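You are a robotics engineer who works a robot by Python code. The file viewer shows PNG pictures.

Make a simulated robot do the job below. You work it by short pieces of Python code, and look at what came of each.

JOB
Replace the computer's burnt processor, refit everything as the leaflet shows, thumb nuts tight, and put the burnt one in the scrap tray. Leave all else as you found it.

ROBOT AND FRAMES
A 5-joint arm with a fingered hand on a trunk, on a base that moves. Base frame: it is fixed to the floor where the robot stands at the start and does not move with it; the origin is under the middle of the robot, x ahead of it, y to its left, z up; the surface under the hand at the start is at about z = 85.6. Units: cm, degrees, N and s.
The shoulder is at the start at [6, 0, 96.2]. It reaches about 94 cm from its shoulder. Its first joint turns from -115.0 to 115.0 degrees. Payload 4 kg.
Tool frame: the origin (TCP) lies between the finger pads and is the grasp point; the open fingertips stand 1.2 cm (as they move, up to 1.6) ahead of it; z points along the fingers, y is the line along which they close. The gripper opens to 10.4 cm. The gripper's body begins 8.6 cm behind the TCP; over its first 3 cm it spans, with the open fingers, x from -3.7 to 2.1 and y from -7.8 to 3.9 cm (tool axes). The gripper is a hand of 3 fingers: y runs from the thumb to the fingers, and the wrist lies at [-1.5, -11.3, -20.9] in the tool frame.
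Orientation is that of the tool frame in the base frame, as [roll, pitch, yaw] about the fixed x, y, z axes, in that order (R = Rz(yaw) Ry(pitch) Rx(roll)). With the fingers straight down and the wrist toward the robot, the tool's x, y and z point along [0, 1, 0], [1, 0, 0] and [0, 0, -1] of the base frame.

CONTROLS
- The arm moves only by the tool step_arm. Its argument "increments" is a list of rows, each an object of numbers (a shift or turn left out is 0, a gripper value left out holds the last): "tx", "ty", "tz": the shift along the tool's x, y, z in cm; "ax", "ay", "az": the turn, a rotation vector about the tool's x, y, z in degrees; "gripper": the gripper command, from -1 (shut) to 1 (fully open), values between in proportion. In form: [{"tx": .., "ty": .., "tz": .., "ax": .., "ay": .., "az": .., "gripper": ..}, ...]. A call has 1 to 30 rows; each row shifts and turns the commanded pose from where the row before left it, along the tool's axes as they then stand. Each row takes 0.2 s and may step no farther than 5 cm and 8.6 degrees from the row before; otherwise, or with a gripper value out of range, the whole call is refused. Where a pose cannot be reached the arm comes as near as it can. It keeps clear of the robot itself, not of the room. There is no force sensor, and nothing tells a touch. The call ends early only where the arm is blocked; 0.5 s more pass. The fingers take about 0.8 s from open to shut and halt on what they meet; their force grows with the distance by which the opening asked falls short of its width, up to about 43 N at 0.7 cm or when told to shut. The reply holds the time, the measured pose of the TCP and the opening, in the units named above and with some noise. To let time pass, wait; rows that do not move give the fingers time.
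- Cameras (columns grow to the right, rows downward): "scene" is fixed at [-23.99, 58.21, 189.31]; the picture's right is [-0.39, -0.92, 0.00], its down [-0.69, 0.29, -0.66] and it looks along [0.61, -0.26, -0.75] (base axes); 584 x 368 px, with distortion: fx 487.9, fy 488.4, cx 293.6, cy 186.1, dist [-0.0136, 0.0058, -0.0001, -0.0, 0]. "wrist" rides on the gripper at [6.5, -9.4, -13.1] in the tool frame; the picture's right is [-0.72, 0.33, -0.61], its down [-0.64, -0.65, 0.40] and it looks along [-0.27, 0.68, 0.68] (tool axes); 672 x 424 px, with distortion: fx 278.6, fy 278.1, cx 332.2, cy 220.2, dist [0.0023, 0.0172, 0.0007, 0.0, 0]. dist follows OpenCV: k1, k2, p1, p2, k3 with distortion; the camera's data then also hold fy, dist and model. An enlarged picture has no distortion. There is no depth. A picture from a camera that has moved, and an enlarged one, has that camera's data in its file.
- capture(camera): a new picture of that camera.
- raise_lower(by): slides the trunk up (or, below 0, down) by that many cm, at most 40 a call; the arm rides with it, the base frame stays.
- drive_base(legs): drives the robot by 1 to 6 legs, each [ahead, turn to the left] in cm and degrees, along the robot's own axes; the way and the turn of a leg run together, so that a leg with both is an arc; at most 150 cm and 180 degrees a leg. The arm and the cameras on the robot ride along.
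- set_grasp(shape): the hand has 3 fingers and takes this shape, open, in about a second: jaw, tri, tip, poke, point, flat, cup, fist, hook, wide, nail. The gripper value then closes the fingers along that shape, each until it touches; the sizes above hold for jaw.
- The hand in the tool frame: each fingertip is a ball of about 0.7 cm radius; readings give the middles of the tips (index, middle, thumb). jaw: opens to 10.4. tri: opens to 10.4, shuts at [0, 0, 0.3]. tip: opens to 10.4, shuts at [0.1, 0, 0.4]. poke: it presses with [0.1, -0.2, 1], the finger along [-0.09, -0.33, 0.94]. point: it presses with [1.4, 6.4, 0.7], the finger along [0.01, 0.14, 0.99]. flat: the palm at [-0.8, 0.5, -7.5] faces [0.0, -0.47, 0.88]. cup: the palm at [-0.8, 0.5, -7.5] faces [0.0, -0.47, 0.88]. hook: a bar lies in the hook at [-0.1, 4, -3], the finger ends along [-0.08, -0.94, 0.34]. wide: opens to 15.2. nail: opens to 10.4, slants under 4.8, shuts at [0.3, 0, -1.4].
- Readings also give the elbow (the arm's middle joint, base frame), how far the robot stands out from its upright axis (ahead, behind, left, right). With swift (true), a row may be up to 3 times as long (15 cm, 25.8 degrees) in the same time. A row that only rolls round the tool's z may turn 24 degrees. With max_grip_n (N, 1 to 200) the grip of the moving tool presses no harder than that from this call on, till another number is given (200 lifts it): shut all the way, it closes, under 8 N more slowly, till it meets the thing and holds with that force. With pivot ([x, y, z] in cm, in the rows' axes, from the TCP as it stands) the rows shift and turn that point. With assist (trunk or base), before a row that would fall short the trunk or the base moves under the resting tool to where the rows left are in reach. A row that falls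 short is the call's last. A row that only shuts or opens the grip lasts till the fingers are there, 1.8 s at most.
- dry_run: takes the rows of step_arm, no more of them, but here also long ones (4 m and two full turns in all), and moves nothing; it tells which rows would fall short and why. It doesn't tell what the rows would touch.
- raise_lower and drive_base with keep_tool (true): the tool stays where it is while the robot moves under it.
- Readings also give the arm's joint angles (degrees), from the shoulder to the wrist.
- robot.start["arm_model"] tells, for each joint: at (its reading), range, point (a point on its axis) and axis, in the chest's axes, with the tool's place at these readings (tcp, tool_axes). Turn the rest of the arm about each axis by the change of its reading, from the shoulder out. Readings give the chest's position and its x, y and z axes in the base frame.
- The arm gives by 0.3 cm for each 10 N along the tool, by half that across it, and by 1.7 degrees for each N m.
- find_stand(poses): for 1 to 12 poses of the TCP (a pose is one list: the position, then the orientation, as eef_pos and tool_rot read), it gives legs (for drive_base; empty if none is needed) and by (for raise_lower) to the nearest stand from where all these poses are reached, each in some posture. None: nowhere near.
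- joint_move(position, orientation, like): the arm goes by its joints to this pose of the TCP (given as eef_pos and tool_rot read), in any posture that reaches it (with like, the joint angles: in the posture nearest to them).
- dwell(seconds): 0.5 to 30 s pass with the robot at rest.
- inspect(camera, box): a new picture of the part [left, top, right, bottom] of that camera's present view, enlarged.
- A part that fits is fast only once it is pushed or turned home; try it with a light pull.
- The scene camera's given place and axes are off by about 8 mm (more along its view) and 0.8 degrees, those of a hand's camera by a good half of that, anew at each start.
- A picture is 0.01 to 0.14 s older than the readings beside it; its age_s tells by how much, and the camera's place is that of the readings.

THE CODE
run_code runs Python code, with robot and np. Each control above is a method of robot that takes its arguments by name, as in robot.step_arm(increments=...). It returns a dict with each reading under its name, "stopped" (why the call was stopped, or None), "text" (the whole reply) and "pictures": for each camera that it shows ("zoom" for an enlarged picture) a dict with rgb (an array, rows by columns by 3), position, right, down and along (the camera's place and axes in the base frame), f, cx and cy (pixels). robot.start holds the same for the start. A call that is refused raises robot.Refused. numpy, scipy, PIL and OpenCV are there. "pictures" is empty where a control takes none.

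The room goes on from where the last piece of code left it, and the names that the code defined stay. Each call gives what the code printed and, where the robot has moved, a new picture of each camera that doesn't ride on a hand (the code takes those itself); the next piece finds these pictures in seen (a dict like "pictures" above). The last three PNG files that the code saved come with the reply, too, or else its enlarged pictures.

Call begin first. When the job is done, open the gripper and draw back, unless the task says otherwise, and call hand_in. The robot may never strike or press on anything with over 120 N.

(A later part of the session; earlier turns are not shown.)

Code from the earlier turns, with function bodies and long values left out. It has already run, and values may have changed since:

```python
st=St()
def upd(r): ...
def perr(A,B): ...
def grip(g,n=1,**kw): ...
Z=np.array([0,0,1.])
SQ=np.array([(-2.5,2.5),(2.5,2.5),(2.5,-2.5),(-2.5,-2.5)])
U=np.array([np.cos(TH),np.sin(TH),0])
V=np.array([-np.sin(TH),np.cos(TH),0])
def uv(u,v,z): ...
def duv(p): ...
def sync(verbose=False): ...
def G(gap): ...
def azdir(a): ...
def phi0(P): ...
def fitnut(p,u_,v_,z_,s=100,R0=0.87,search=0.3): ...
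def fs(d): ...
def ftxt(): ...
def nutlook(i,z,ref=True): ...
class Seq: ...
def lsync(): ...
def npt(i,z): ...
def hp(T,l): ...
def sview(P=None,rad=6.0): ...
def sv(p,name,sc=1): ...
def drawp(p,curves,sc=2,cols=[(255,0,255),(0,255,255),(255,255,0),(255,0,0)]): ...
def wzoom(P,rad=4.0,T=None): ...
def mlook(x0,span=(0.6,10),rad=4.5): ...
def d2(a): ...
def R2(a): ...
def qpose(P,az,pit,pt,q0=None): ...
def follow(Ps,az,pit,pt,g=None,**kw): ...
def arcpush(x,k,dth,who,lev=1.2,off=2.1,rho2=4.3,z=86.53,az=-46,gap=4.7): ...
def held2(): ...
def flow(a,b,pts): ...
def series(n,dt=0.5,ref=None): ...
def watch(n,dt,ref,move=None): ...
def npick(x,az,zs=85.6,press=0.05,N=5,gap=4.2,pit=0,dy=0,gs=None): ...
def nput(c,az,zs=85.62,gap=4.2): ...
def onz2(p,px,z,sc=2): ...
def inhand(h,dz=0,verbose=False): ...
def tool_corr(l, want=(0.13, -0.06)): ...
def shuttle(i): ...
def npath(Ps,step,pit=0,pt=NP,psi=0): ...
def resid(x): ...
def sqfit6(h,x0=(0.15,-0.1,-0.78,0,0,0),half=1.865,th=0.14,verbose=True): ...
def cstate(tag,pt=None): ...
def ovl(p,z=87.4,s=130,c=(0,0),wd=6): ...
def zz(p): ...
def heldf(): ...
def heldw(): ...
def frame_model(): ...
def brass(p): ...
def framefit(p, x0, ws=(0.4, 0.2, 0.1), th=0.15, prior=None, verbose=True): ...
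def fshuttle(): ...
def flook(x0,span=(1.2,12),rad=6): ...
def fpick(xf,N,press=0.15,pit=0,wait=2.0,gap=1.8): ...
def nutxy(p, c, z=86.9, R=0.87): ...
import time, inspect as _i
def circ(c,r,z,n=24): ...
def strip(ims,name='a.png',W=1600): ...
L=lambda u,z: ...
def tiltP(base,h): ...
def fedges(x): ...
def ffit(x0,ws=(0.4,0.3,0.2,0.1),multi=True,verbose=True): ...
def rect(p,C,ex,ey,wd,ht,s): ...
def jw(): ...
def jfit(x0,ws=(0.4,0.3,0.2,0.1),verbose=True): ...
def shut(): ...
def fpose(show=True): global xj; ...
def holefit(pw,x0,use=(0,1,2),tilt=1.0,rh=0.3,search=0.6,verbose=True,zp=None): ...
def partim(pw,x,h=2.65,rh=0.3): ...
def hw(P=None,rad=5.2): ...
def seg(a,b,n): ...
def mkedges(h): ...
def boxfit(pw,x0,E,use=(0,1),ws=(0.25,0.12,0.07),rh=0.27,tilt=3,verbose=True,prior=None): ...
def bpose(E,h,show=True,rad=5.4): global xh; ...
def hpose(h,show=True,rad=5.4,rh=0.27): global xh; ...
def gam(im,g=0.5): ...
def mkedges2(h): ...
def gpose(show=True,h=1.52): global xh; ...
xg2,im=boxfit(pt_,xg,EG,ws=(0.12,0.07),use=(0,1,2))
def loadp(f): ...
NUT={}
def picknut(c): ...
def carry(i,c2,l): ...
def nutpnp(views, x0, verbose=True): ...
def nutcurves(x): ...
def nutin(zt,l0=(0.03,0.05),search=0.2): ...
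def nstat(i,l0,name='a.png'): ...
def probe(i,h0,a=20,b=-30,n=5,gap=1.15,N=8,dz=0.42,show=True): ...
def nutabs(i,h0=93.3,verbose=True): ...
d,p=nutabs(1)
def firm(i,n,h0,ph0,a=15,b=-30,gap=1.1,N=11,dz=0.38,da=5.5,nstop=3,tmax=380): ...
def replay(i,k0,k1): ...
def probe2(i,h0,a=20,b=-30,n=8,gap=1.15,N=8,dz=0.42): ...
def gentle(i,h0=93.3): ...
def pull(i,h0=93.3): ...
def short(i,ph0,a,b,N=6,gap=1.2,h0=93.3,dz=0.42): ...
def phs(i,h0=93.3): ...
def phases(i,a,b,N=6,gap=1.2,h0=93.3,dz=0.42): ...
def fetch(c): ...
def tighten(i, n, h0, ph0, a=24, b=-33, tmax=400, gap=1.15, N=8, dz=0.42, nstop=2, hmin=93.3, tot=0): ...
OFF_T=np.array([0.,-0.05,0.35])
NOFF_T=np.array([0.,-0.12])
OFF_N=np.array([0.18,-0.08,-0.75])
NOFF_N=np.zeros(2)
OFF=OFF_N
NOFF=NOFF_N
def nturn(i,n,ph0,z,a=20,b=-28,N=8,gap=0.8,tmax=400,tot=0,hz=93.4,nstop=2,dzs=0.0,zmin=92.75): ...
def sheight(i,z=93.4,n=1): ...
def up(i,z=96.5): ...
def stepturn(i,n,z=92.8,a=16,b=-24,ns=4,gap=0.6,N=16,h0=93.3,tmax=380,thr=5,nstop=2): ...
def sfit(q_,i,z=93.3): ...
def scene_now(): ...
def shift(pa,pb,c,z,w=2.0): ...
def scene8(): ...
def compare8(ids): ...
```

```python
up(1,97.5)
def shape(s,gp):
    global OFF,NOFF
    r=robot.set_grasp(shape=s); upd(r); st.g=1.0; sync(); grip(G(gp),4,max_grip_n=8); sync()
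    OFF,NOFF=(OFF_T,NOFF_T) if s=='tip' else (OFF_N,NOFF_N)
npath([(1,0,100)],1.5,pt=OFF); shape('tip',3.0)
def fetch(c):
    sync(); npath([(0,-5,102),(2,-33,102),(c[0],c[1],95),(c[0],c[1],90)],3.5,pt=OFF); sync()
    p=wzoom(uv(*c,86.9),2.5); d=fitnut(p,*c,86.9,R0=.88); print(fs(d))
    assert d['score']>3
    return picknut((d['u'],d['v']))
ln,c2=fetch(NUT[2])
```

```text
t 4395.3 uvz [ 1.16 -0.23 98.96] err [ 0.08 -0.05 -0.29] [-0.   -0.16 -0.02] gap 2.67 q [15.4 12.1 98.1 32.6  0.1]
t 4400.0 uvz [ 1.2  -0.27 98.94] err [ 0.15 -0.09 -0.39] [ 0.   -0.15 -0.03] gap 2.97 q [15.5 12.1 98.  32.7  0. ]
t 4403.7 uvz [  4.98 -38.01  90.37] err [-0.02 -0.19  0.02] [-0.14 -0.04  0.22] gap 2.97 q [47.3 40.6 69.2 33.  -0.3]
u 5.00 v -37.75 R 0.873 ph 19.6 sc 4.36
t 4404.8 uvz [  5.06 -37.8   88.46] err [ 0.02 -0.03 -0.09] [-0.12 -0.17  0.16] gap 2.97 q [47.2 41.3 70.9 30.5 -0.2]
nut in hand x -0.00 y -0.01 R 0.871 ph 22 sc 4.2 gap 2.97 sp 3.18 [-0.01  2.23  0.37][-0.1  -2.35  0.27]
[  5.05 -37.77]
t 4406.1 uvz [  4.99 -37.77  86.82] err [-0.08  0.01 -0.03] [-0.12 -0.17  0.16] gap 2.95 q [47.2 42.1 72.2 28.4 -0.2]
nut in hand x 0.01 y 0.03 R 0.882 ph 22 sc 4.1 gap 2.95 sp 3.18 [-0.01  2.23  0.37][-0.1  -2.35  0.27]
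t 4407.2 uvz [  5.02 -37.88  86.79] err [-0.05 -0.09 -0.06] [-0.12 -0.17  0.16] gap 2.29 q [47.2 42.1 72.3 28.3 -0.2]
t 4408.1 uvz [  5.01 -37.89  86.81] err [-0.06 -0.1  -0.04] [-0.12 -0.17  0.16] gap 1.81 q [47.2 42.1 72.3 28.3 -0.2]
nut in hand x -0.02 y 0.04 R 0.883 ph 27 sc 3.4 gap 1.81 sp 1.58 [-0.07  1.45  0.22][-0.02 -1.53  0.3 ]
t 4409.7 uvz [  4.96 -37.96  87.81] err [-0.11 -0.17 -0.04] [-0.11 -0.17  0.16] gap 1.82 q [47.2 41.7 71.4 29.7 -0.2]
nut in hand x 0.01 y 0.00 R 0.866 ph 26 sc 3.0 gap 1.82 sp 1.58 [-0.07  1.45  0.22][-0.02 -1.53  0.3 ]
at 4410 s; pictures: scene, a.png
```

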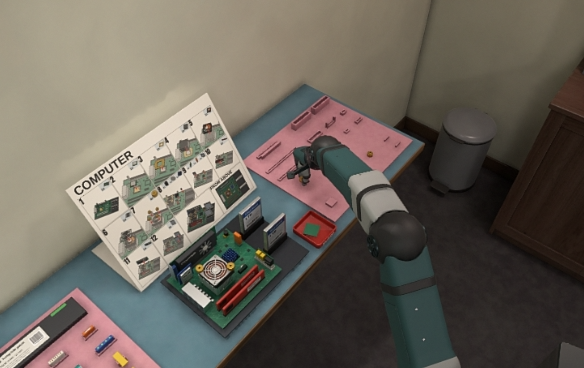

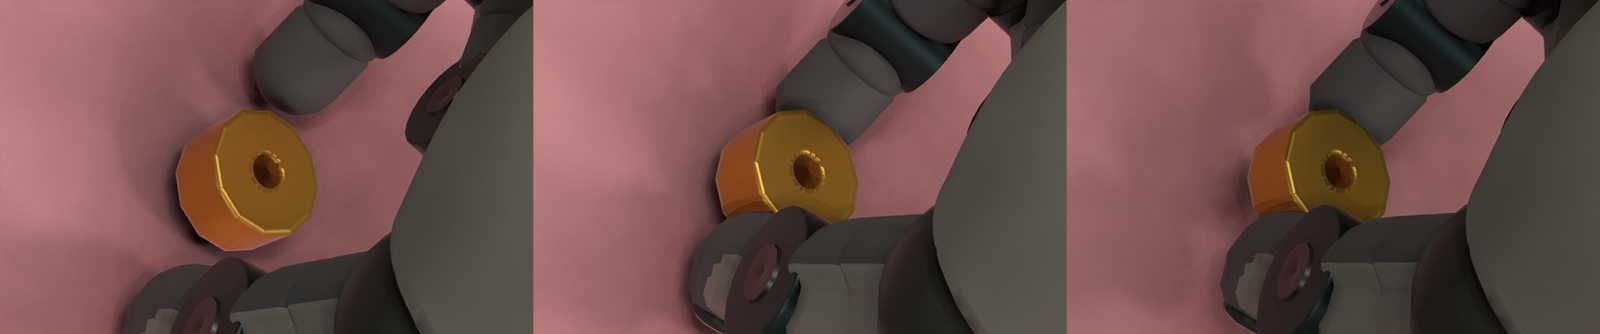

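```python
print(ln); ln=np.array([0.02,-0.02,-0.12])
carry(2,c2,ln); ln,c,e=nstat(2,ln)
```

```text
[ 0.01  0.   -0.06]
t 4410.6 uvz [  5.   -37.85  89.94] err [-0.03 -0.06  0.06] [-0.11 -0.17  0.17] gap 1.49 q [47.2 40.4 70.  32.2 -0.2]
t 4415.6 uvz [ 2.48 -2.44 96.68] err [-0.04  0.08 -0.2 ] [ 0.19 -0.06 -0.04] gap 1.69 q [17.7 15.5 97.5 30.   0.1]
t 4416.8 uvz [ 2.58 -2.46 94.47] err [ 0.07  0.06 -0.01] [ 0.09 -0.06 -0.03] gap 1.69 q [17.8 16.9 99.4 26.6  0.1]
nut in hand x 0.06 y -0.05 R 0.906 ph 30 sc 3.1 gap 1.69 sp 1.54 [0.05 1.49 0.3 ][-0.05 -1.45  0.27]
nut top [ 2.53 -2.52 94.54] off [ 0.03 -0.02] nlm 9 tcp v/c/r [ 2.57 -2.59 94.42] [ 2.51 -2.52 94.51] [ 2.58 -2.46 94.47]
at 4417 s; pictures: scene, a.png
```

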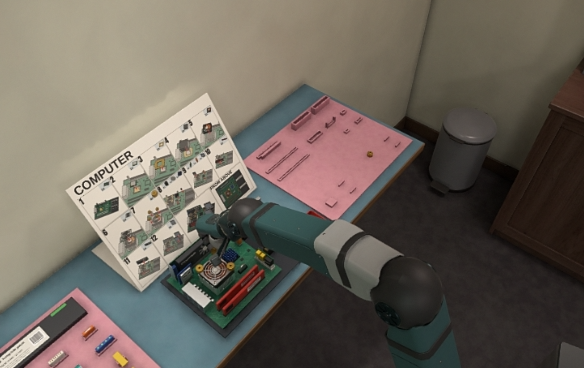

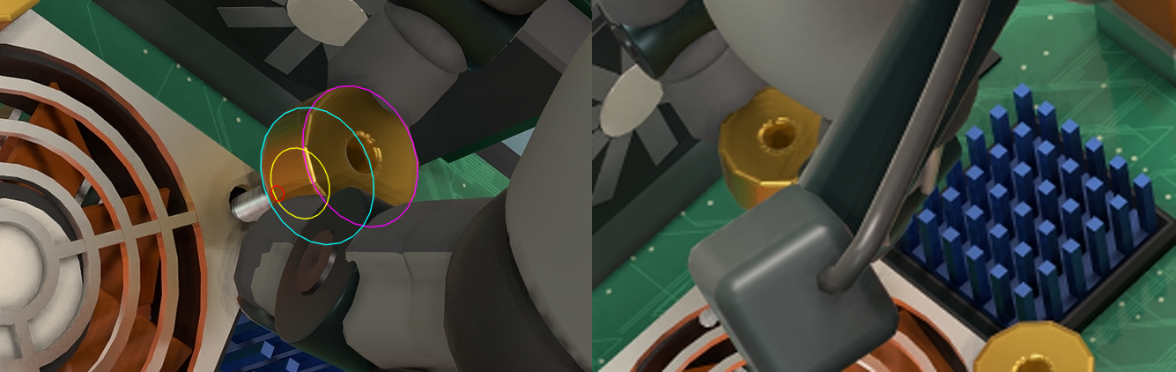

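```python
cc=hp(st.Tc,ln); tg=cc[:2]-0.5*(c[:2]-np.array(SQ[2]))
npath([(*tg,94.2),(*tg,93.78)],0.13,pit=0,pt=ln); sync()
ln2,c,e=nstat(2,ln)
```

```text
t 4418.7 uvz [ 2.53 -2.46 93.74] err [0.04 0.05 0.08] [ 0.19 -0.06 -0.04] gap 1.69 q [ 17.7  17.2 100.2  25.4   0.1]
nut in hand x 0.06 y -0.05 R 0.902 ph 29 sc 3.1 gap 1.69 sp 1.54 [0.05 1.49 0.3 ][-0.05 -1.45  0.27]
nut top [ 2.49 -2.45 93.69] off [-0.01  0.05] nlm 8 tcp v/c/r [ 2.54 -2.52 93.57] [ 2.51 -2.53 93.68] [ 2.53 -2.46 93.74]
at 4419 s; pictures: scene, a.png
```

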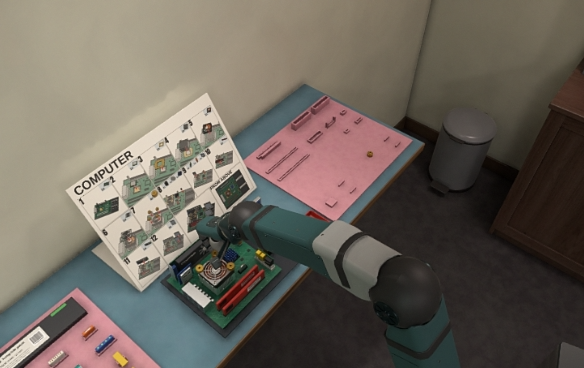

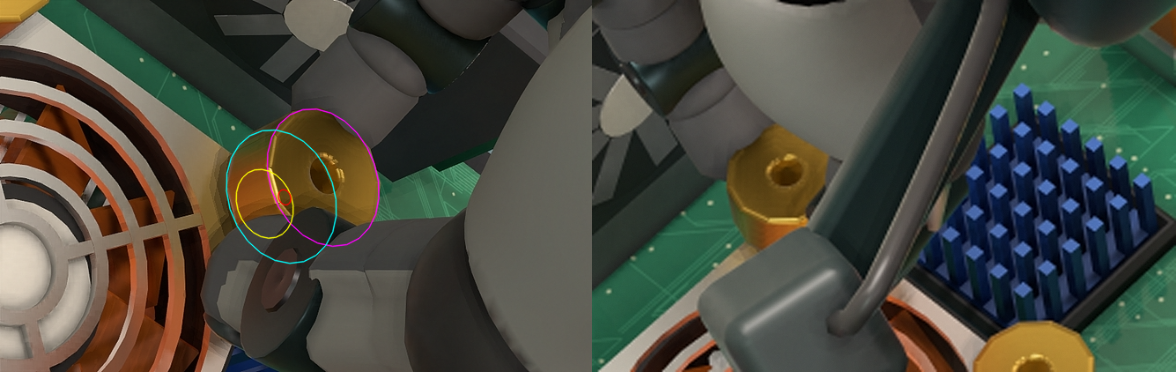

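```python
cc=hp(st.Tc,ln); npath([(cc[0],cc[1],93.64)],0.08,pit=0,pt=ln)
grip(G(3.1),4); sync()
d=nutlook(2,93.55); print(fs(d),'h %.3f lat %.2f'%(d['h'],d['lat']))
assert abs(d['h']-93.55)<0.15 and d['lat']<0.18
ph2,tot2=tighten(2,8,93.6,d['ph'],nstop=9)
up(2,98.5); dA,pA=nutabs(2,93.5)
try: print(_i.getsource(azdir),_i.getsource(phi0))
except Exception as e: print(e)
```

```text
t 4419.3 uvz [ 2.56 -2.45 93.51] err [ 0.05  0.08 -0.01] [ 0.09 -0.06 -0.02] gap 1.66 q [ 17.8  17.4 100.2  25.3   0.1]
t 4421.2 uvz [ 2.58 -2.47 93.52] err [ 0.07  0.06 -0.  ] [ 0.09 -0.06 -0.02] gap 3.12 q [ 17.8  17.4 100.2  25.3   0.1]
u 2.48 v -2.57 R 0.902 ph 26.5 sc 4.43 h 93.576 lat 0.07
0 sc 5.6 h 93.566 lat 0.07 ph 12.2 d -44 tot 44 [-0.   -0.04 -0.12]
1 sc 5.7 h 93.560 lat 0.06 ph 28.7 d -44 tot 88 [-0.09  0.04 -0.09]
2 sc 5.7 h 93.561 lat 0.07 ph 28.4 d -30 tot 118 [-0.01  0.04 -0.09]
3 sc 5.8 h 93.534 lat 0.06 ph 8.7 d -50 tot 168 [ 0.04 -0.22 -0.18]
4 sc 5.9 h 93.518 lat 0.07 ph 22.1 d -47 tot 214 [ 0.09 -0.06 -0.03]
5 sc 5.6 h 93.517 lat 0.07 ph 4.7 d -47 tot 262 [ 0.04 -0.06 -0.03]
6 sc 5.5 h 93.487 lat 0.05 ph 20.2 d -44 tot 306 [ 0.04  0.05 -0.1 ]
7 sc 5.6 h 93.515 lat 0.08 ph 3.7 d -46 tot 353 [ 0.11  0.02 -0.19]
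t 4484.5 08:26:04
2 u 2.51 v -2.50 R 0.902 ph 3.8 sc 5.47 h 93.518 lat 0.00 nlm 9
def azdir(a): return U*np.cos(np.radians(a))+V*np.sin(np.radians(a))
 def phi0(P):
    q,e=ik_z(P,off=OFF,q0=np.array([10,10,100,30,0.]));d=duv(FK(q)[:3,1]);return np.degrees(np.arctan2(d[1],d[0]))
at 4487 s; pictures: scene, a.png
```

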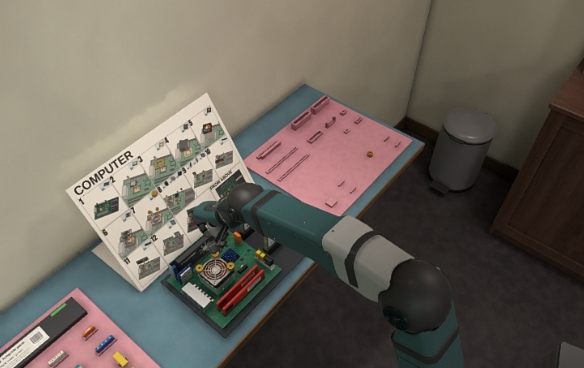

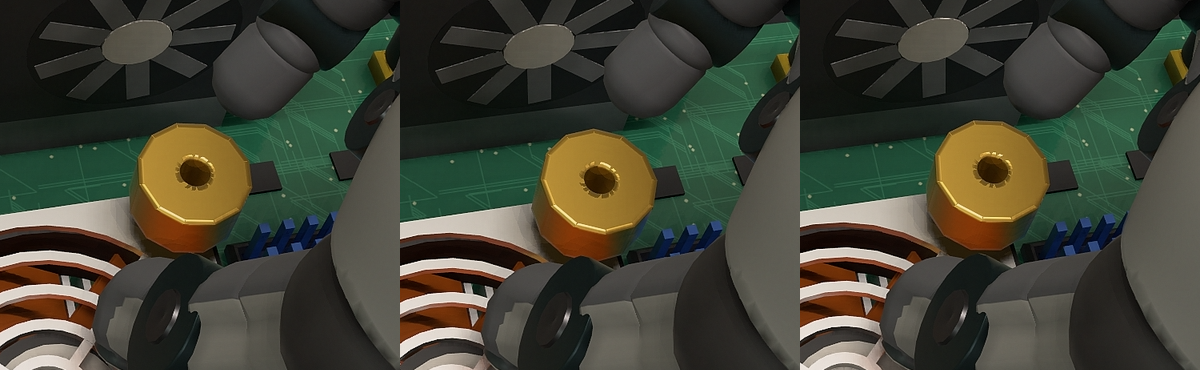

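```python
Seq().pinch(npt(2,93.2),0,dp=0.8).run(verbose=False); sync()
ph2,tot2=tighten(2,18,93.6,ph2,tot=tot2,nstop=3,tmax=400)
```

```text
0 sc 5.8 h 93.474 lat 0.06 ph 19.6 d -44 tot 397 [ 0.14 -0.08 -0.08]
1 sc 5.6 h 93.475 lat 0.06 ph 4.0 d -46 tot 442 [-0.09 -0.04 -0.01]
2 sc 5.6 h 93.485 lat 0.08 ph 24.3 d -40 tot 482 [-0.02 -0.16 -0.16]
3 sc 5.6 h 93.459 lat 0.06 ph 6.5 d -48 tot 530 [ 0.1  -0.09 -0.07]
4 sc 5.9 h 93.427 lat 0.05 ph 20.9 d -46 tot 576 [-0.13  0.04 -0.01]
5 sc 5.5 h 93.451 lat 0.08 ph 6.0 d -45 tot 620 [ 0.12 -0.09 -0.02]
6 sc 5.4 h 93.454 lat 0.08 ph 20.9 d -45 tot 666 [0.16 0.07 0.09]
7 sc 5.7 h 93.467 lat 0.09 ph 3.5 d -47 tot 713 [-0.05 -0.01 -0.06]
8 sc 5.7 h 93.424 lat 0.07 ph 17.9 d -46 tot 759 [ 0.04 -0.02 -0.  ]
9 sc 5.7 h 93.440 lat 0.07 ph 6.4 d -42 tot 800 [-0.08  0.07 -0.13]
10 sc 5.7 h 93.425 lat 0.08 ph 25.7 d -41 tot 841 [ 0.06 -0.01 -0.08]
11 sc 5.7 h 93.365 lat 0.05 ph 5.7 d -50 tot 891 [ 0.05 -0.02 -0.05]
12 sc 5.5 h 93.393 lat 0.06 ph 19.2 d -47 tot 937 [0.09 0.06 0.13]
13 sc 5.7 h 93.341 lat 0.03 ph 7.1 d -42 tot 979 [-0.02 -0.16 -0.05]
14 sc 5.6 h 93.363 lat 0.06 ph 18.9 d -48 tot 1028 [-0.02 -0.21 -0.06]
15 sc 5.6 h 93.363 lat 0.07 ph 8.1 d -41 tot 1068 [ 0.09 -0.01  0.04]
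16 sc 5.5 h 93.363 lat 0.07 ph 23.7 d -44 tot 1113 [ 0.02 -0.1  -0.09]
17 sc 5.5 h 93.401 lat 0.09 ph 22.5 d -31 tot 1144 [ 0.15 -0.1  -0.09]
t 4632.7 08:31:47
at 4633 s; pictures: scene, a.png
```

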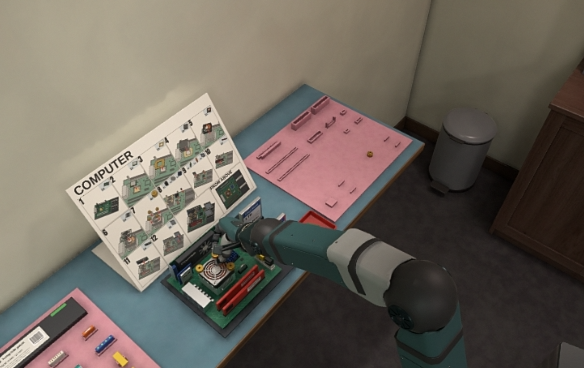

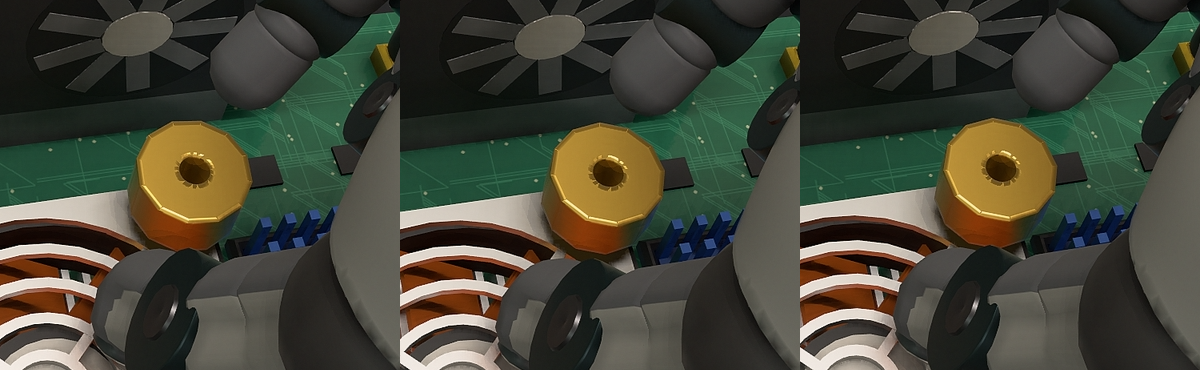

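```python
import inspect, time
sync()
ph2,tot2=tighten(2,6,93.6,ph2,nstop=9,tot=tot2)
print(ftxt())
```

```text
0 sc 5.5 h 93.343 lat 0.08 ph 8.7 d -44 tot 1188 [-0.01 -0.27 -0.03]
1 sc 6.0 h 93.284 lat 0.05 ph 25.1 d -44 tot 1231 [-0.01  0.09  0.1 ]
2 sc 5.9 h 93.290 lat 0.06 ph 7.0 d -48 tot 1279 [ 0.01  0.02 -0.04]
3 sc 5.7 h 93.319 lat 0.08 ph 19.7 d -47 tot 1327 [ 0.03  0.01 -0.  ]
4 sc 5.6 h 93.293 lat 0.07 ph 9.7 d -40 tot 1367 [ 0.21  0.06 -0.08]
5 sc 5.5 h 93.290 lat 0.07 ph 12.7 d -57 tot 1424 [ 0.22 -0.07  0.1 ]
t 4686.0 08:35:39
gap 3.05 sp 3.31 [0.13 2.28 0.38][-0.08 -2.43  0.37]
at 4686 s; pictures: scene, a.png
```

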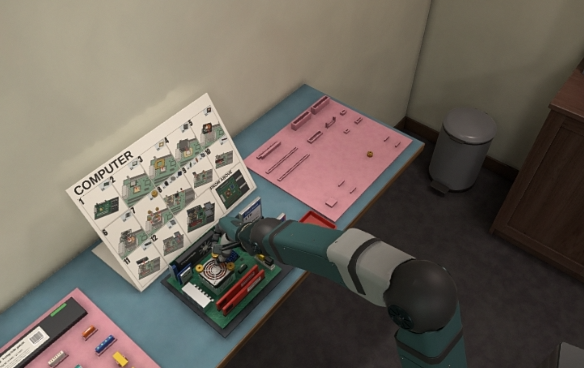

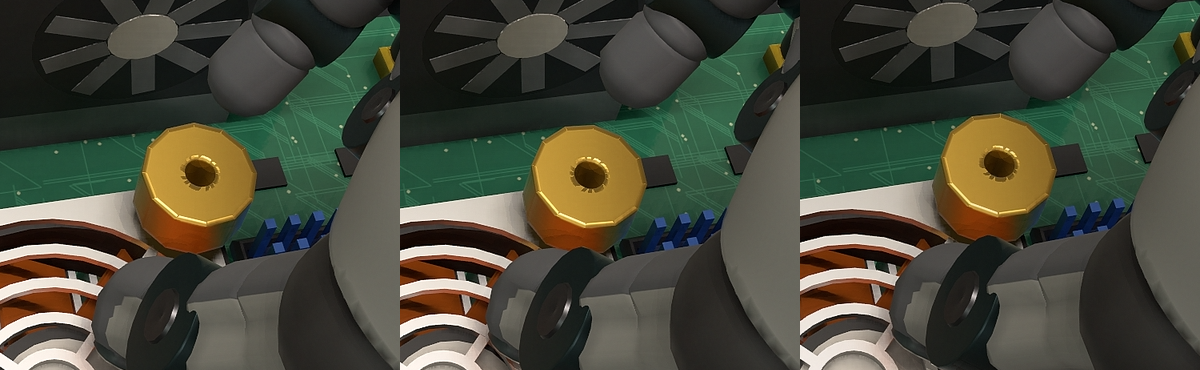

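```python
PITCH=0.0
def azdir(a): return (U*np.cos(np.radians(a))+V*np.sin(np.radians(a)))*np.cos(np.radians(PITCH))+Z*np.sin(np.radians(PITCH))
up(2,97.5); shape('nail',2.6)
PITCH=-4.0
Seq().pinch(npt(2,96.0),0,dp=0.5).run(); sync()
Seq().pinch(npt(2,93.8),0,dp=0.6).run(); sync()
print(hp(st.Tc,OFF), duv(st.Tc[:3,1]), ftxt())
s=sview(uv(2.5,-2.5,93.5),6); w=wzoom(uv(2.5,-2.5,93.3),4.5); strip([w,s])
```

```text
t 4692.2 uvz [ 2.46 -2.62 97.8 ] err [ 0.03 -0.04 -0.1 ] [0.   0.08 0.06] gap 2.61 q [17.9 15.1 96.2 31.8  0. ]
t 4693.9 uvz [ 2.5  -2.73 95.28] err [-0.02 -0.05  0.03] [-0.    0.   -0.18] gap 2.63 q [18.  18.3 94.6 34.   0. ]
t 4695.6 uvz [ 2.71 -2.58 93.32] err [0.19 0.1  0.27] [ 0.    0.1  -0.07] gap 2.63 q [17.9 19.6 96.3 31.1  0.1]
[ 2.51 -2.52 93.8 ] [ 1.   -0.05 -0.07] gap 2.63 sp 2.73 [ 0.16  2.07 -1.33][ 0.18 -2.05 -1.58]
at 4696 s; pictures: scene, a.png
```

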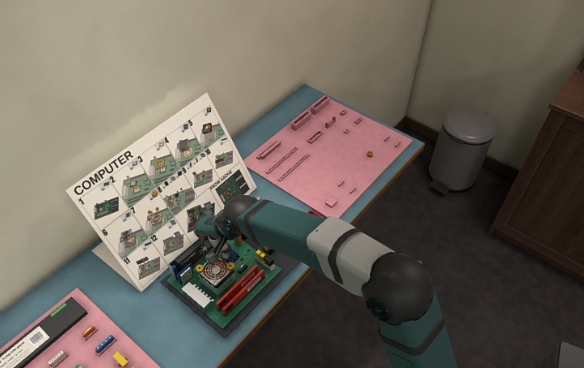

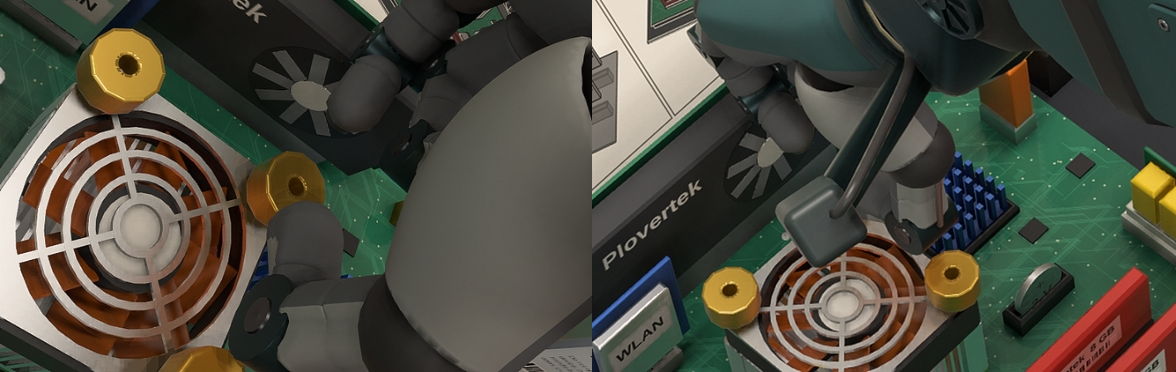

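```python
Seq().hold(None,3).run(); print(ftxt(), st.r['fingertips'])
s=sview(uv(4,-2.5,94),4); w=wzoom(uv(5.5,-2.5,93.6),3.0)
Seq().pinch(npt(2,94.3),0,dp=0.3).hold(None,2).run(); sync()
Seq().pinch(npt(2,94.0),0,dp=0.3).hold(None,2).run(); sync()
Seq().pinch(npt(2,93.8),0,dp=0.3).hold(None,2).run(); sync()
print(ftxt())
strip([w,s])
```

```text
t 4696.3 uvz [ 2.71 -2.58 93.32] err [0.19 0.12 0.27] [-0.    0.11 -0.08] gap 2.63 q [17.9 19.6 96.3 31.1  0.1]
gap 2.63 sp 2.73 [ 0.16  2.07 -1.33][ 0.18 -2.05 -1.58] [[0.16, 2.07, -1.33], [-0.82, -0.3, -4.75], [0.18, -2.05, -1.58]]
t 4697.2 uvz [ 2.63 -2.63 93.75] err [0.11 0.05 0.2 ] [-0.11 -0.09  0.02] gap 2.63 q [17.8 19.3 95.8 31.8  0.1]
t 4698.1 uvz [ 2.73 -2.67 93.43] err [0.22 0.01 0.18] [ 0.1  -0.01  0.12] gap 2.63 q [17.8 19.5 96.2 31.3  0.1]
t 4698.8 uvz [ 2.53 -2.55 93.13] err [0.01 0.13 0.08] [ 0.1  -0.01  0.12] gap 2.63 q [17.8 19.7 96.4 30.9  0.1]
gap 2.63 sp 2.73 [ 0.16  2.07 -1.33][ 0.18 -2.05 -1.58]
at 4699 s; pictures: scene, a.png
```

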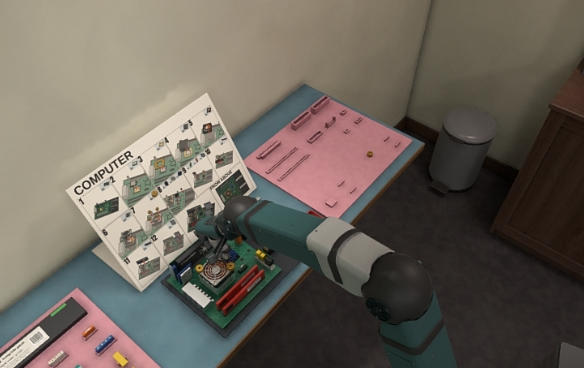

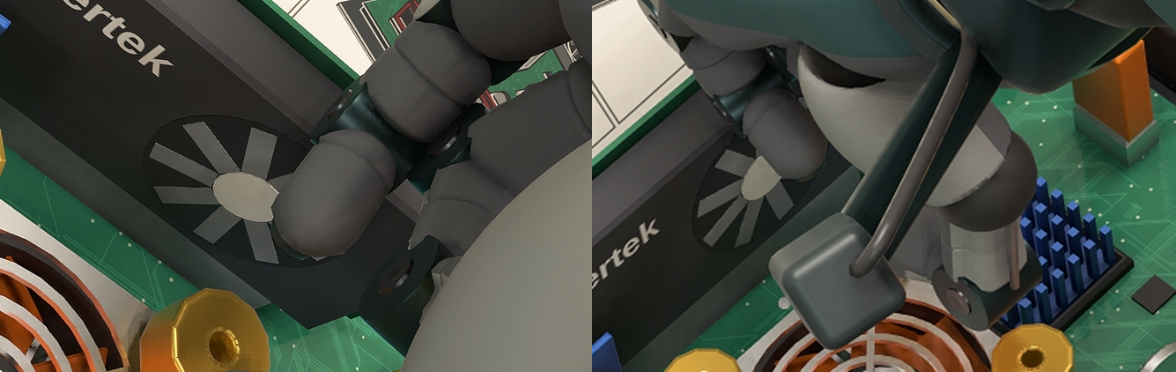

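```python
Seq().pinch(npt(2,93.3),0,dp=0.25).hold(None,1).run(); sync()
Seq().pinch(npt(2,92.88),0,dp=0.2).hold(None,1).run(); sync()
s=sview(uv(0.5,-2.5,93.5),4.5); w=wzoom(uv(0.5,-2.5,93.3),4.5); strip([w,s],'b.png')
T_=stepturn(2,3,N=16,gap=0.6,z=92.86)
```

```text
t 4699.7 uvz [ 2.56 -2.63 92.6 ] err [0.05 0.05 0.05] [-0.    0.    0.12] gap 2.63 q [17.9 19.9 96.9 30.2  0.1]
t 4700.6 uvz [ 2.47 -2.67 92.19] err [-0.05  0.01  0.06] [ 0.1  -0.01  0.12] gap 2.63 q [17.8 20.  97.5 29.4  0.1]
N 16 ph 13 [-5.1 -0.4  1.3  8.1 -0.2] sum 3.7 -> ph 16.4 [-0.13 -0.02  0.25] gap 0.95 sp 1.20
N 16 ph 16 [ -5.1  -7.4 -17.5   1.   -2.1] sum -31.1 -> ph 15.2 [-0.01  0.03  0.25] gap 1.14 sp 1.41
N 16 ph 16 [-5.5 -7.2 -6.3  2.  -1.7] sum -18.6 -> ph 27.1 [0.1  0.04 0.25] gap 1.15 sp 1.38
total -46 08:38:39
at 4725 s; pictures: scene, b.png, a.png
```

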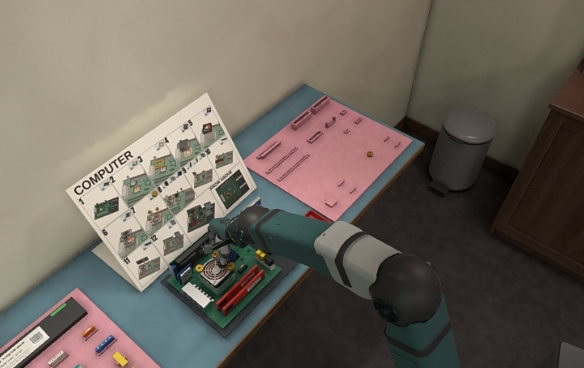

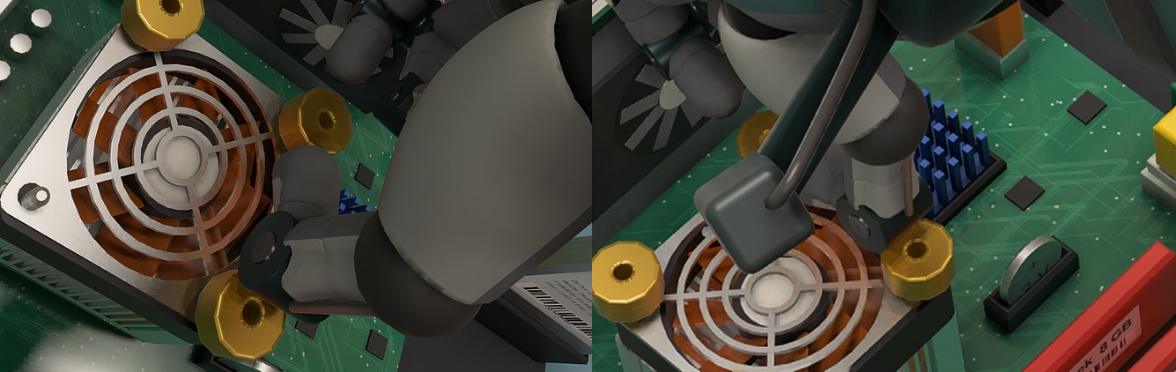

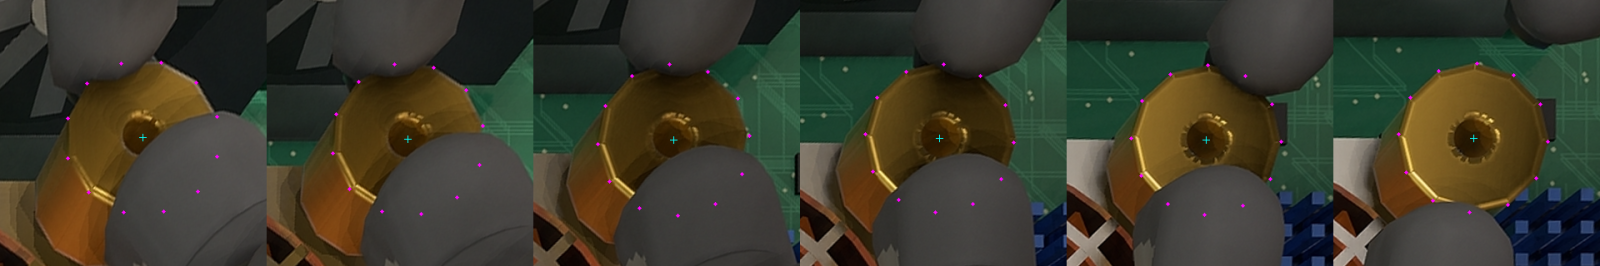

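```python
PITCH=-4.5
T_=stepturn(2,5,N=16,gap=0.6,z=92.72,a=18,b=-22)
```

```text
N 16 ph 30 [-2.9 -4.9 -9.  -8.7 -1.6] sum -27.1 -> ph 2.8 [0.14 0.14 0.26] gap 1.22 sp 1.32
N 16 ph 5 [-1.6 -3.1  3.6 -1.5 -0.2] sum -2.7 -> ph 2.1 [0.09 0.13 0.27] gap 1.11 sp 1.34
N 16 ph 2 [ 1.2 -2.   2.9 -4.   1.1] sum -0.9 -> ph 0.8 [ 0.03 -0.03  0.2 ] gap 1.09 sp 1.36
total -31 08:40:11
at 4750 s; pictures: scene, a.png
```

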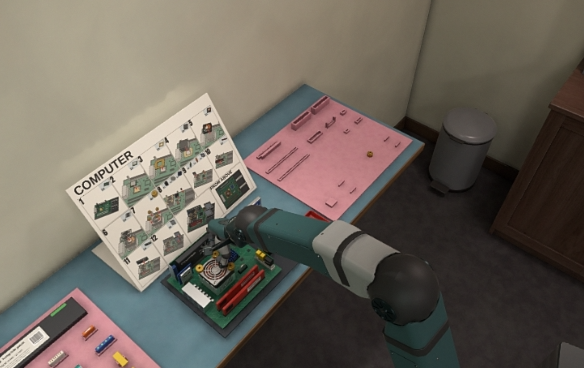

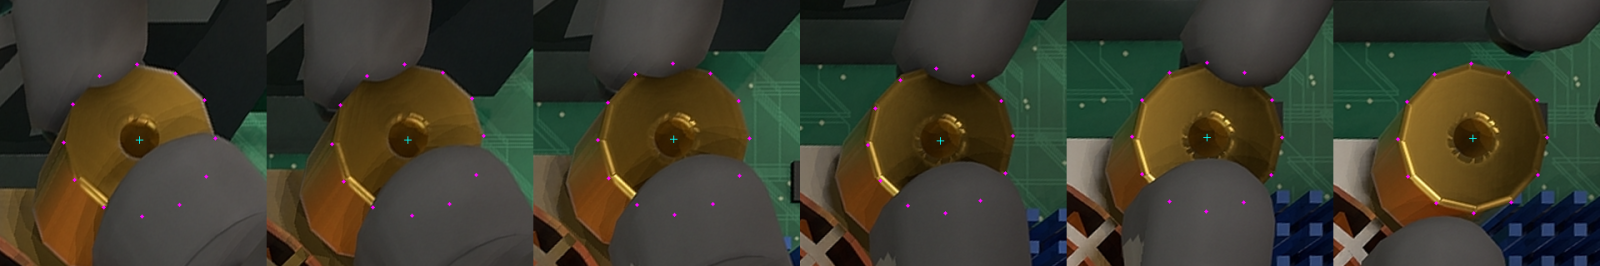

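```python
T_=stepturn(2,5,N=26,gap=0.5,z=92.72,a=16,b=-24)
```

```text
N 26 ph 1 [-6.  -9.4 -4.3 -2.7  1.8] sum -20.6 -> ph 10.4 [-0.06  0.12  0.25] gap 1.18 sp 1.40
N 26 ph 13 [ -1.7  -6.4 -11.   -6.3  -1.2] sum -26.6 -> ph 16.5 [0.1  0.11 0.09] gap 1.23 sp 1.33
N 26 ph 17 [ -3.4 -17.4  -9.6  -2.5  -2. ] sum -34.9 -> ph 12.6 [0.16 0.2  0.37] gap 1.07 sp 1.51
N 26 ph 14 [  0.2 -15.1 -16.3  -5.9  -0.1] sum -37.2 -> ph 7.2 [0.06 0.02 0.26] gap 1.14 sp 1.35
N 26 ph 9 [-1.1 -1.5  4.  -6.4 -1.2] sum -6.2 -> ph 3.1 [0.01 0.11 0.15] gap 1.20 sp 1.32
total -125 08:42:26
at 4792 s; pictures: scene, a.png
```

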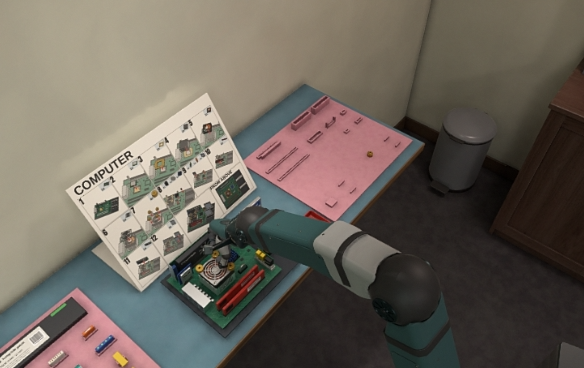

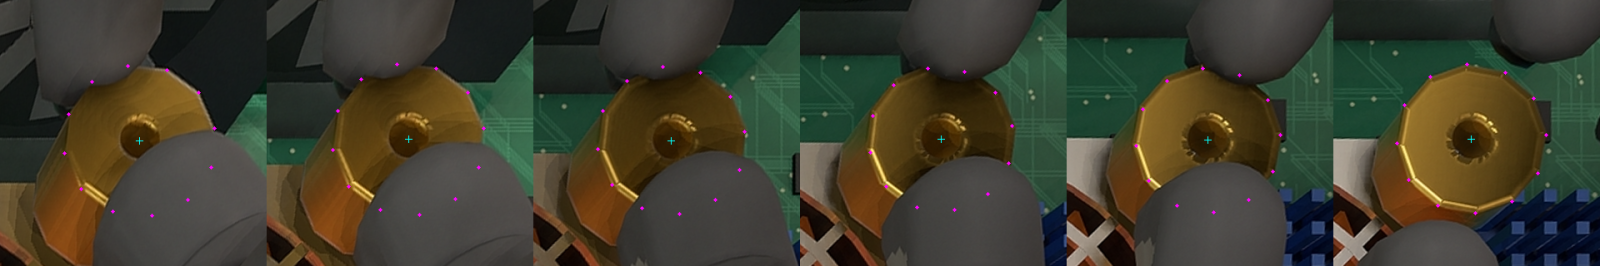

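```python
T_=stepturn(2,6,N=26,gap=0.5,z=92.72,a=16,b=-24,nstop=3)
```

```text
N 26 ph 5 [-0.7 -1.3  0.5 -0.1 -1.5] sum -3.2 -> ph 1.7 [0.12 0.23 0.17] gap 1.13 sp 1.27
N 26 ph 4 [ -0.2  -2.   10.4 -11.    1.1] sum -1.7 -> ph 2.0 [0.05 0.11 0.17] gap 1.04 sp 1.34
N 26 ph 5 [ -3.6 -10.7 -11.9  -6.3  -1.2] sum -33.7 -> ph 1.5 [0.09 0.04 0.23] gap 1.06 sp 1.34
N 26 ph 2 [ 1.6 -2.4 -0.7  2.1 -0.7] sum -0.0 -> ph 1.6 [ 0.05 -0.01  0.2 ] gap 1.14 sp 1.22
N 26 ph 3 [-3.   0.1  2.6 -1.7  0.1] sum -1.8 -> ph 1.2 [0.1  0.22 0.29] gap 1.06 sp 1.34
N 26 ph 1 [ 0.5  0.1 -0.8 -0.5 -0.2] sum -0.8 -> ph 0.0 [0.06 0.13 0.27] gap 1.12 sp 1.19
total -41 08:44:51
at 4844 s; pictures: scene, a.png
```

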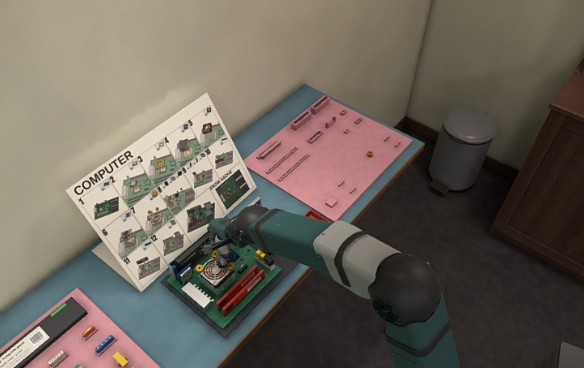

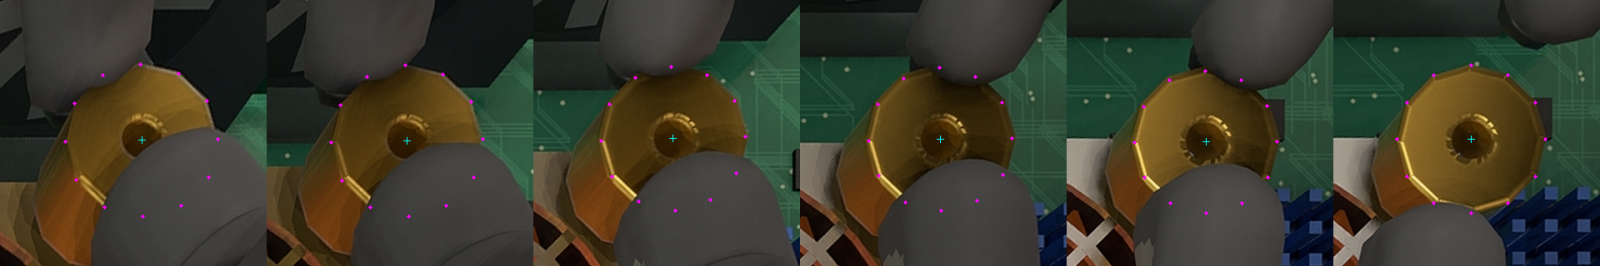

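```python
for a_,b_ in ((23,-17),(9,-31),(20,-20),(1,-31),(13,-27)):
    print(a_,b_); T_=stepturn(2,1,N=26,gap=0.5,z=92.7,a=a_,b=b_,ns=5)
```

```text
23 -17
N 26 ph 1 [  0.1  -6.   -7.7 -10.6  -0.5  -7.6] sum -32.4 -> ph 28.2 [0.09 0.25 0.17] gap 1.08 sp 1.47
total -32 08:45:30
9 -31
N 26 ph 30 [ -2.7  -0.1 -13.8 -15.8  -1.3   2.2] sum -31.4 -> ph 28.5 [-0.02  0.04  0.08] gap 1.19 sp 1.33
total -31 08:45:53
20 -20
N 26 ph 0 [-0.7 -0.9 -2.8 -0.3 -1.7  0. ] sum -6.5 -> ph 23.9 [0.12 0.17 0.37] gap 1.19 sp 1.38
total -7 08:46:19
1 -31
N 26 ph 23 [  2.1  -1.4 -14.1 -14.9   0.1  -0.9] sum -29.1 -> ph 24.3 [0.11 0.35 0.27] gap 1.37 sp 1.58
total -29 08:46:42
13 -27
N 26 ph 25 [ -1.5  -0.7  -0.5 -17.2 -14.4  -0.2] sum -34.5 -> ph 20.5 [0.11 0.22 0.26] gap 1.18 sp 1.36
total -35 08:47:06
at 4890 s; pictures: scene, a.png
```

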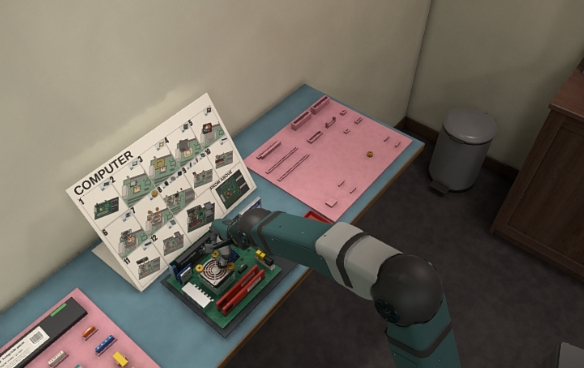

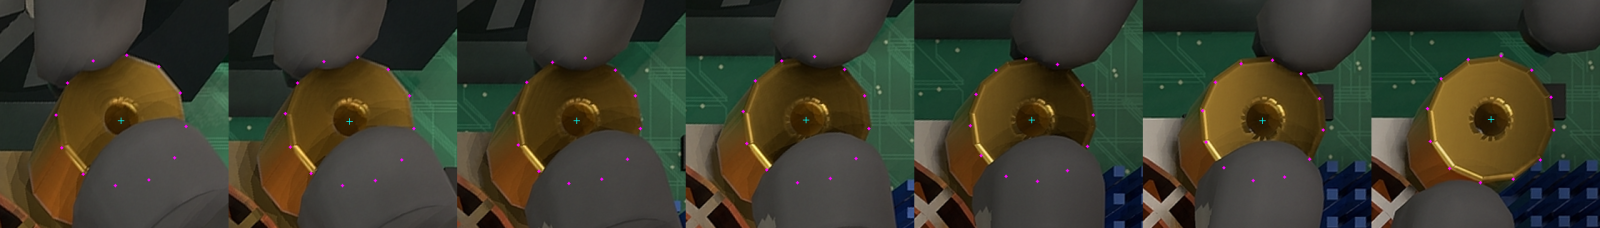

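```python
def shortturn(i,starts,z=92.72,span=26,N=26,gap=0.5,h0=93.3,view=-24):
    ims=[]
    def meas():
        Seq().pinch(npt(i,z),view,da=5.5).hold(None,1).run(verbose=False)
        ds=[phs(i,h0) for _ in range(2)]; a=np.angle(np.mean([np.exp(1j*np.radians(12*d['ph'])) for d in ds]))/12
        ims.append(ds[0]['im']); return np.degrees(a)%30,[round(d['ph'],1) for d in ds],ds[0]['score']
    lsync(); p0,_,_=meas(); print('start %.1f'%p0); T=0
    for a in starts:
        lsync()
        Seq().pinch(npt(i,z),a,da=5.5).hold(G(gap),5).pinch(npt(i,z),a-span,da=4.5).hold(None,1).run(verbose=False,max_grip_n=N)
        f=ftxt(); e=duv(perr(st.Tc,st.T)[0])
        Seq().hold(G(2.6),3).run(verbose=False)
        p,l,sc=meas(); d=(p-p0+26)%30-26; T+=d; p0=p
        print('a',a,'d %.1f'%d,'ph %.1f'%p,l,'sc %.1f'%sc,e,f[:16])
    strip(ims[-7:]); print('total %.0f'%T,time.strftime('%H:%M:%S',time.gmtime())); return T
T_=shortturn(2,[2,10,18,6,14,2])
```

```text
start 21.0
a 2 d 1.6 ph 22.6 [np.float64(22.4), np.float64(22.8)] sc 4.3 [0.03 0.21 0.33] gap 1.13 sp 1.27
a 10 d -3.2 ph 19.4 [np.float64(19.4), np.float64(19.5)] sc 4.5 [-0.03  0.08  0.07] gap 1.24 sp 1.28
a 18 d 3.4 ph 22.8 [np.float64(22.8), np.float64(22.8)] sc 4.1 [-0.11  0.16  0.09] gap 1.20 sp 1.30
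a 6 d -2.9 ph 19.9 [np.float64(19.6), np.float64(20.2)] sc 4.5 [0.06 0.13 0.32] gap 1.16 sp 1.29
a 14 d 2.9 ph 22.8 [np.float64(22.8), np.float64(22.8)] sc 4.1 [-0.03  0.06  0.1 ] gap 1.05 sp 1.38
a 2 d -4.1 ph 18.7 [np.float64(18.7), np.float64(18.7)] sc 4.3 [0.07 0.17 0.41] gap 1.13 sp 1.33
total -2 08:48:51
at 4935 s; pictures: scene, a.png
```

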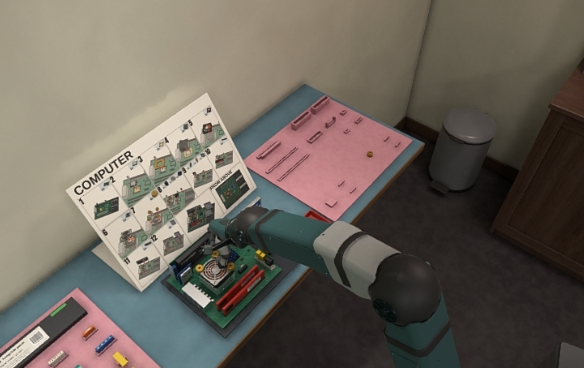

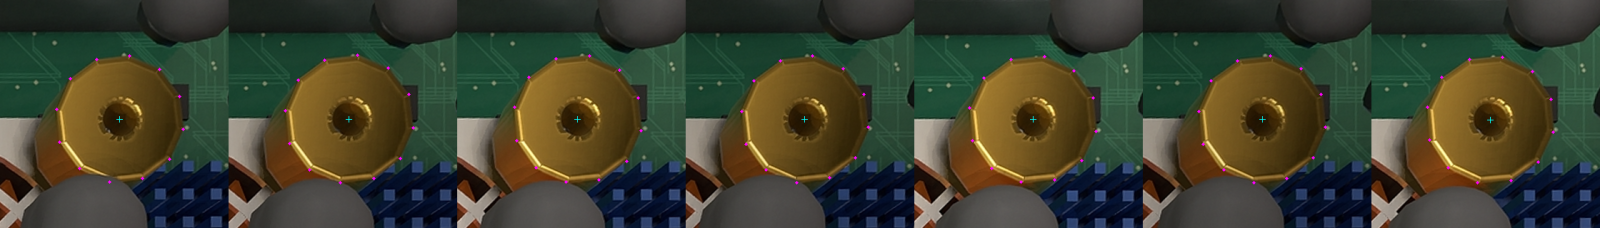

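```python
up(2,97.5); PITCH=0.0
Seq().pinch(npt(2,98.0),0,dp=0.5,da=3).run(verbose=False); sync()
shape('tip',3.0)
npath([(0,-10,101)],2.5,pt=OFF); sync()
S=compare8((1,2,3))
s=sview(uv(0,0,92.5),6); s2=sview(uv(-3.2,-59.8,86.2),3); strip([s,s2])
```

```text
t 4941.2 uvz [ 2.52 -2.67 97.41] err [-0.05  0.01  0.15] [ 0.08 -0.2   0.04] gap 3.22 q [17.9 15.3 96.6 31.1  0.1]
t 4942.6 uvz [ -0.01 -10.02 101.43] err [-0.06 -0.01  0.08] [-0.01 -0.03 -0.09] gap 3.22 q [25.5 10.6 96.  36.2  0.1]
2609.1 667.2 -233.3
[[-0.009, 0.028, 1.023], [-0.022, 0.048, 0.833], [-0.01, 0.021, 0.968], [-0.011, 0.004, 0.385], [-0.017, 0.039, 0.847], [-0.008, 0.007, 0.662]]
nut 1 old h 93.396 new h 93.393 diff -0.003 lat 0.03 ph 24 sc 4.9
nut 2 old h 93.432 new h 93.414 diff -0.018 lat 0.00 ph 22 sc 5.0
nut 3 old h 93.416 new h 93.430 diff 0.014 lat 0.03 ph 29 sc 4.9
grille [0.09 0.07 0.49]
at 4943 s; pictures: scene, a.png
```

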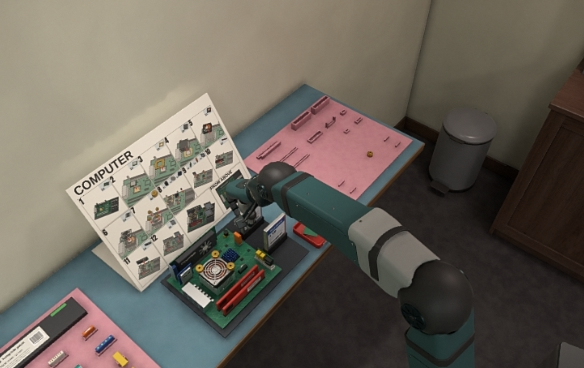

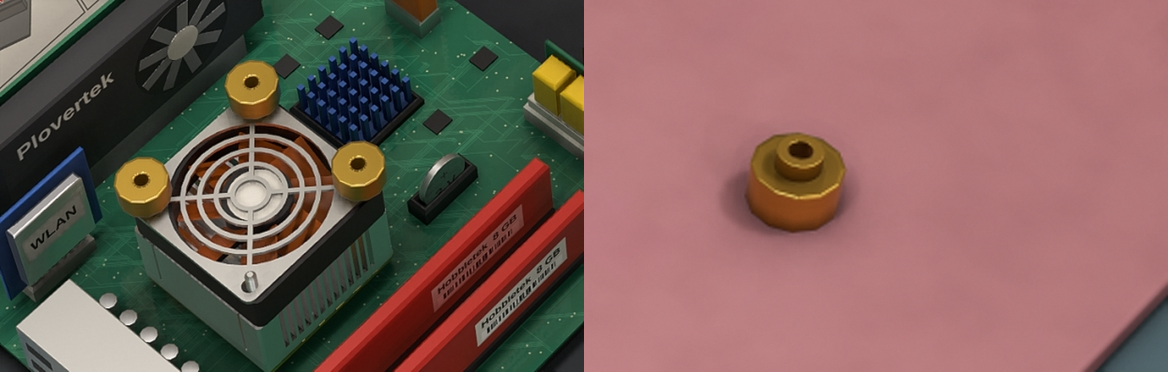

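```python
c4=np.array([-3.2,-59.8])
sync(); npath([(2,-33,102),(c4[0],c4[1],95),(c4[0],c4[1],89.5)],3.5,pt=OFF); sync()
Seq().hold(None,2).run(verbose=False)
p=wzoom(uv(*c4,86.5),2.5); d=fitnut(p,*c4,86.5,R0=.88,search=0.5); print(fs(d)); print(ftxt())
im=drawp(p,[circ((d['u'],d['v']),0.88,86.5),circ((d['u'],d['v']),0.88,85.6),circ((d['u'],d['v']),0.46,86.9)],sc=1)
strip([im,d['im']])
```

```text
Traceback (most recent call last):
  File "code489", line 2, in <module>
    sync(); npath([(2,-33,102),(c4[0],c4[1],95),(c4[0],c4[1],89.5)],3.5,pt=OFF); sync()
            ~~~~~^^^^^^^^^^^^^^^^^^^^^^^^^^^^^^^^^^^^^^^^^^^^^^^^^^^^^^^^^^^^^^
  File "code324", line 9, in npath
    q=ik_rp(uv(*P),np.array(pt),0,37+pit,q0=q); Ts.append(FK(q))
  File "code183", line 10, in ik_rp
    s=least_squares(res,q0[:4]); assert s.cost<1e-4,s.cost
                                        ^^^^^^^^^^^
AssertionError: 0.04121444330712933
at 4943 s; pictures: scene
```

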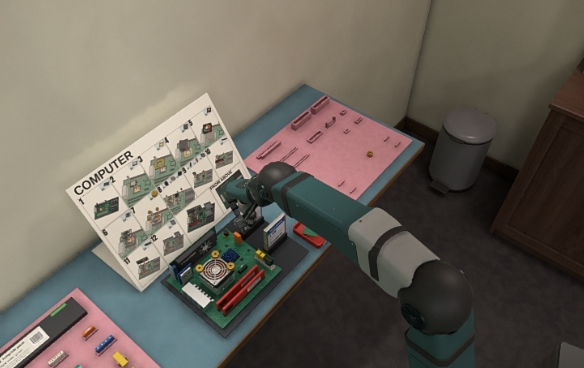

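```python
sync(); npath([(2,-33,102),(0,-45,96),(-2.5,-56,91),(c4[0],c4[1],89.0)],3.0,pt=OFF); sync()
Seq().hold(None,2).run(verbose=False)
p=wzoom(uv(*c4,86.5),2.5); d=fitnut(p,*c4,86.5,R0=.88,search=0.5); print(fs(d)); print(ftxt())
im=drawp(p,[circ((d['u'],d['v']),0.88,86.5),circ((d['u'],d['v']),0.88,85.6),circ((d['u'],d['v']),0.46,86.9)],sc=1)
strip([im,d['im']])
```

```text
t 4947.1 uvz [ -3.05 -59.76  89.12] err [ 0.12  0.08 -0.23] [ 0.14 -0.01 -0.2 ] gap 3.22 q [64.1 61.6 32.8 48.6  0.3]
u -3.21 v -60.16 R 0.944 ph 7.6 sc 2.39
gap 3.22 sp 3.15 [0.05 2.22 0.35][ 0.01 -2.33  0.32]
at 4948 s; pictures: scene, a.png
```

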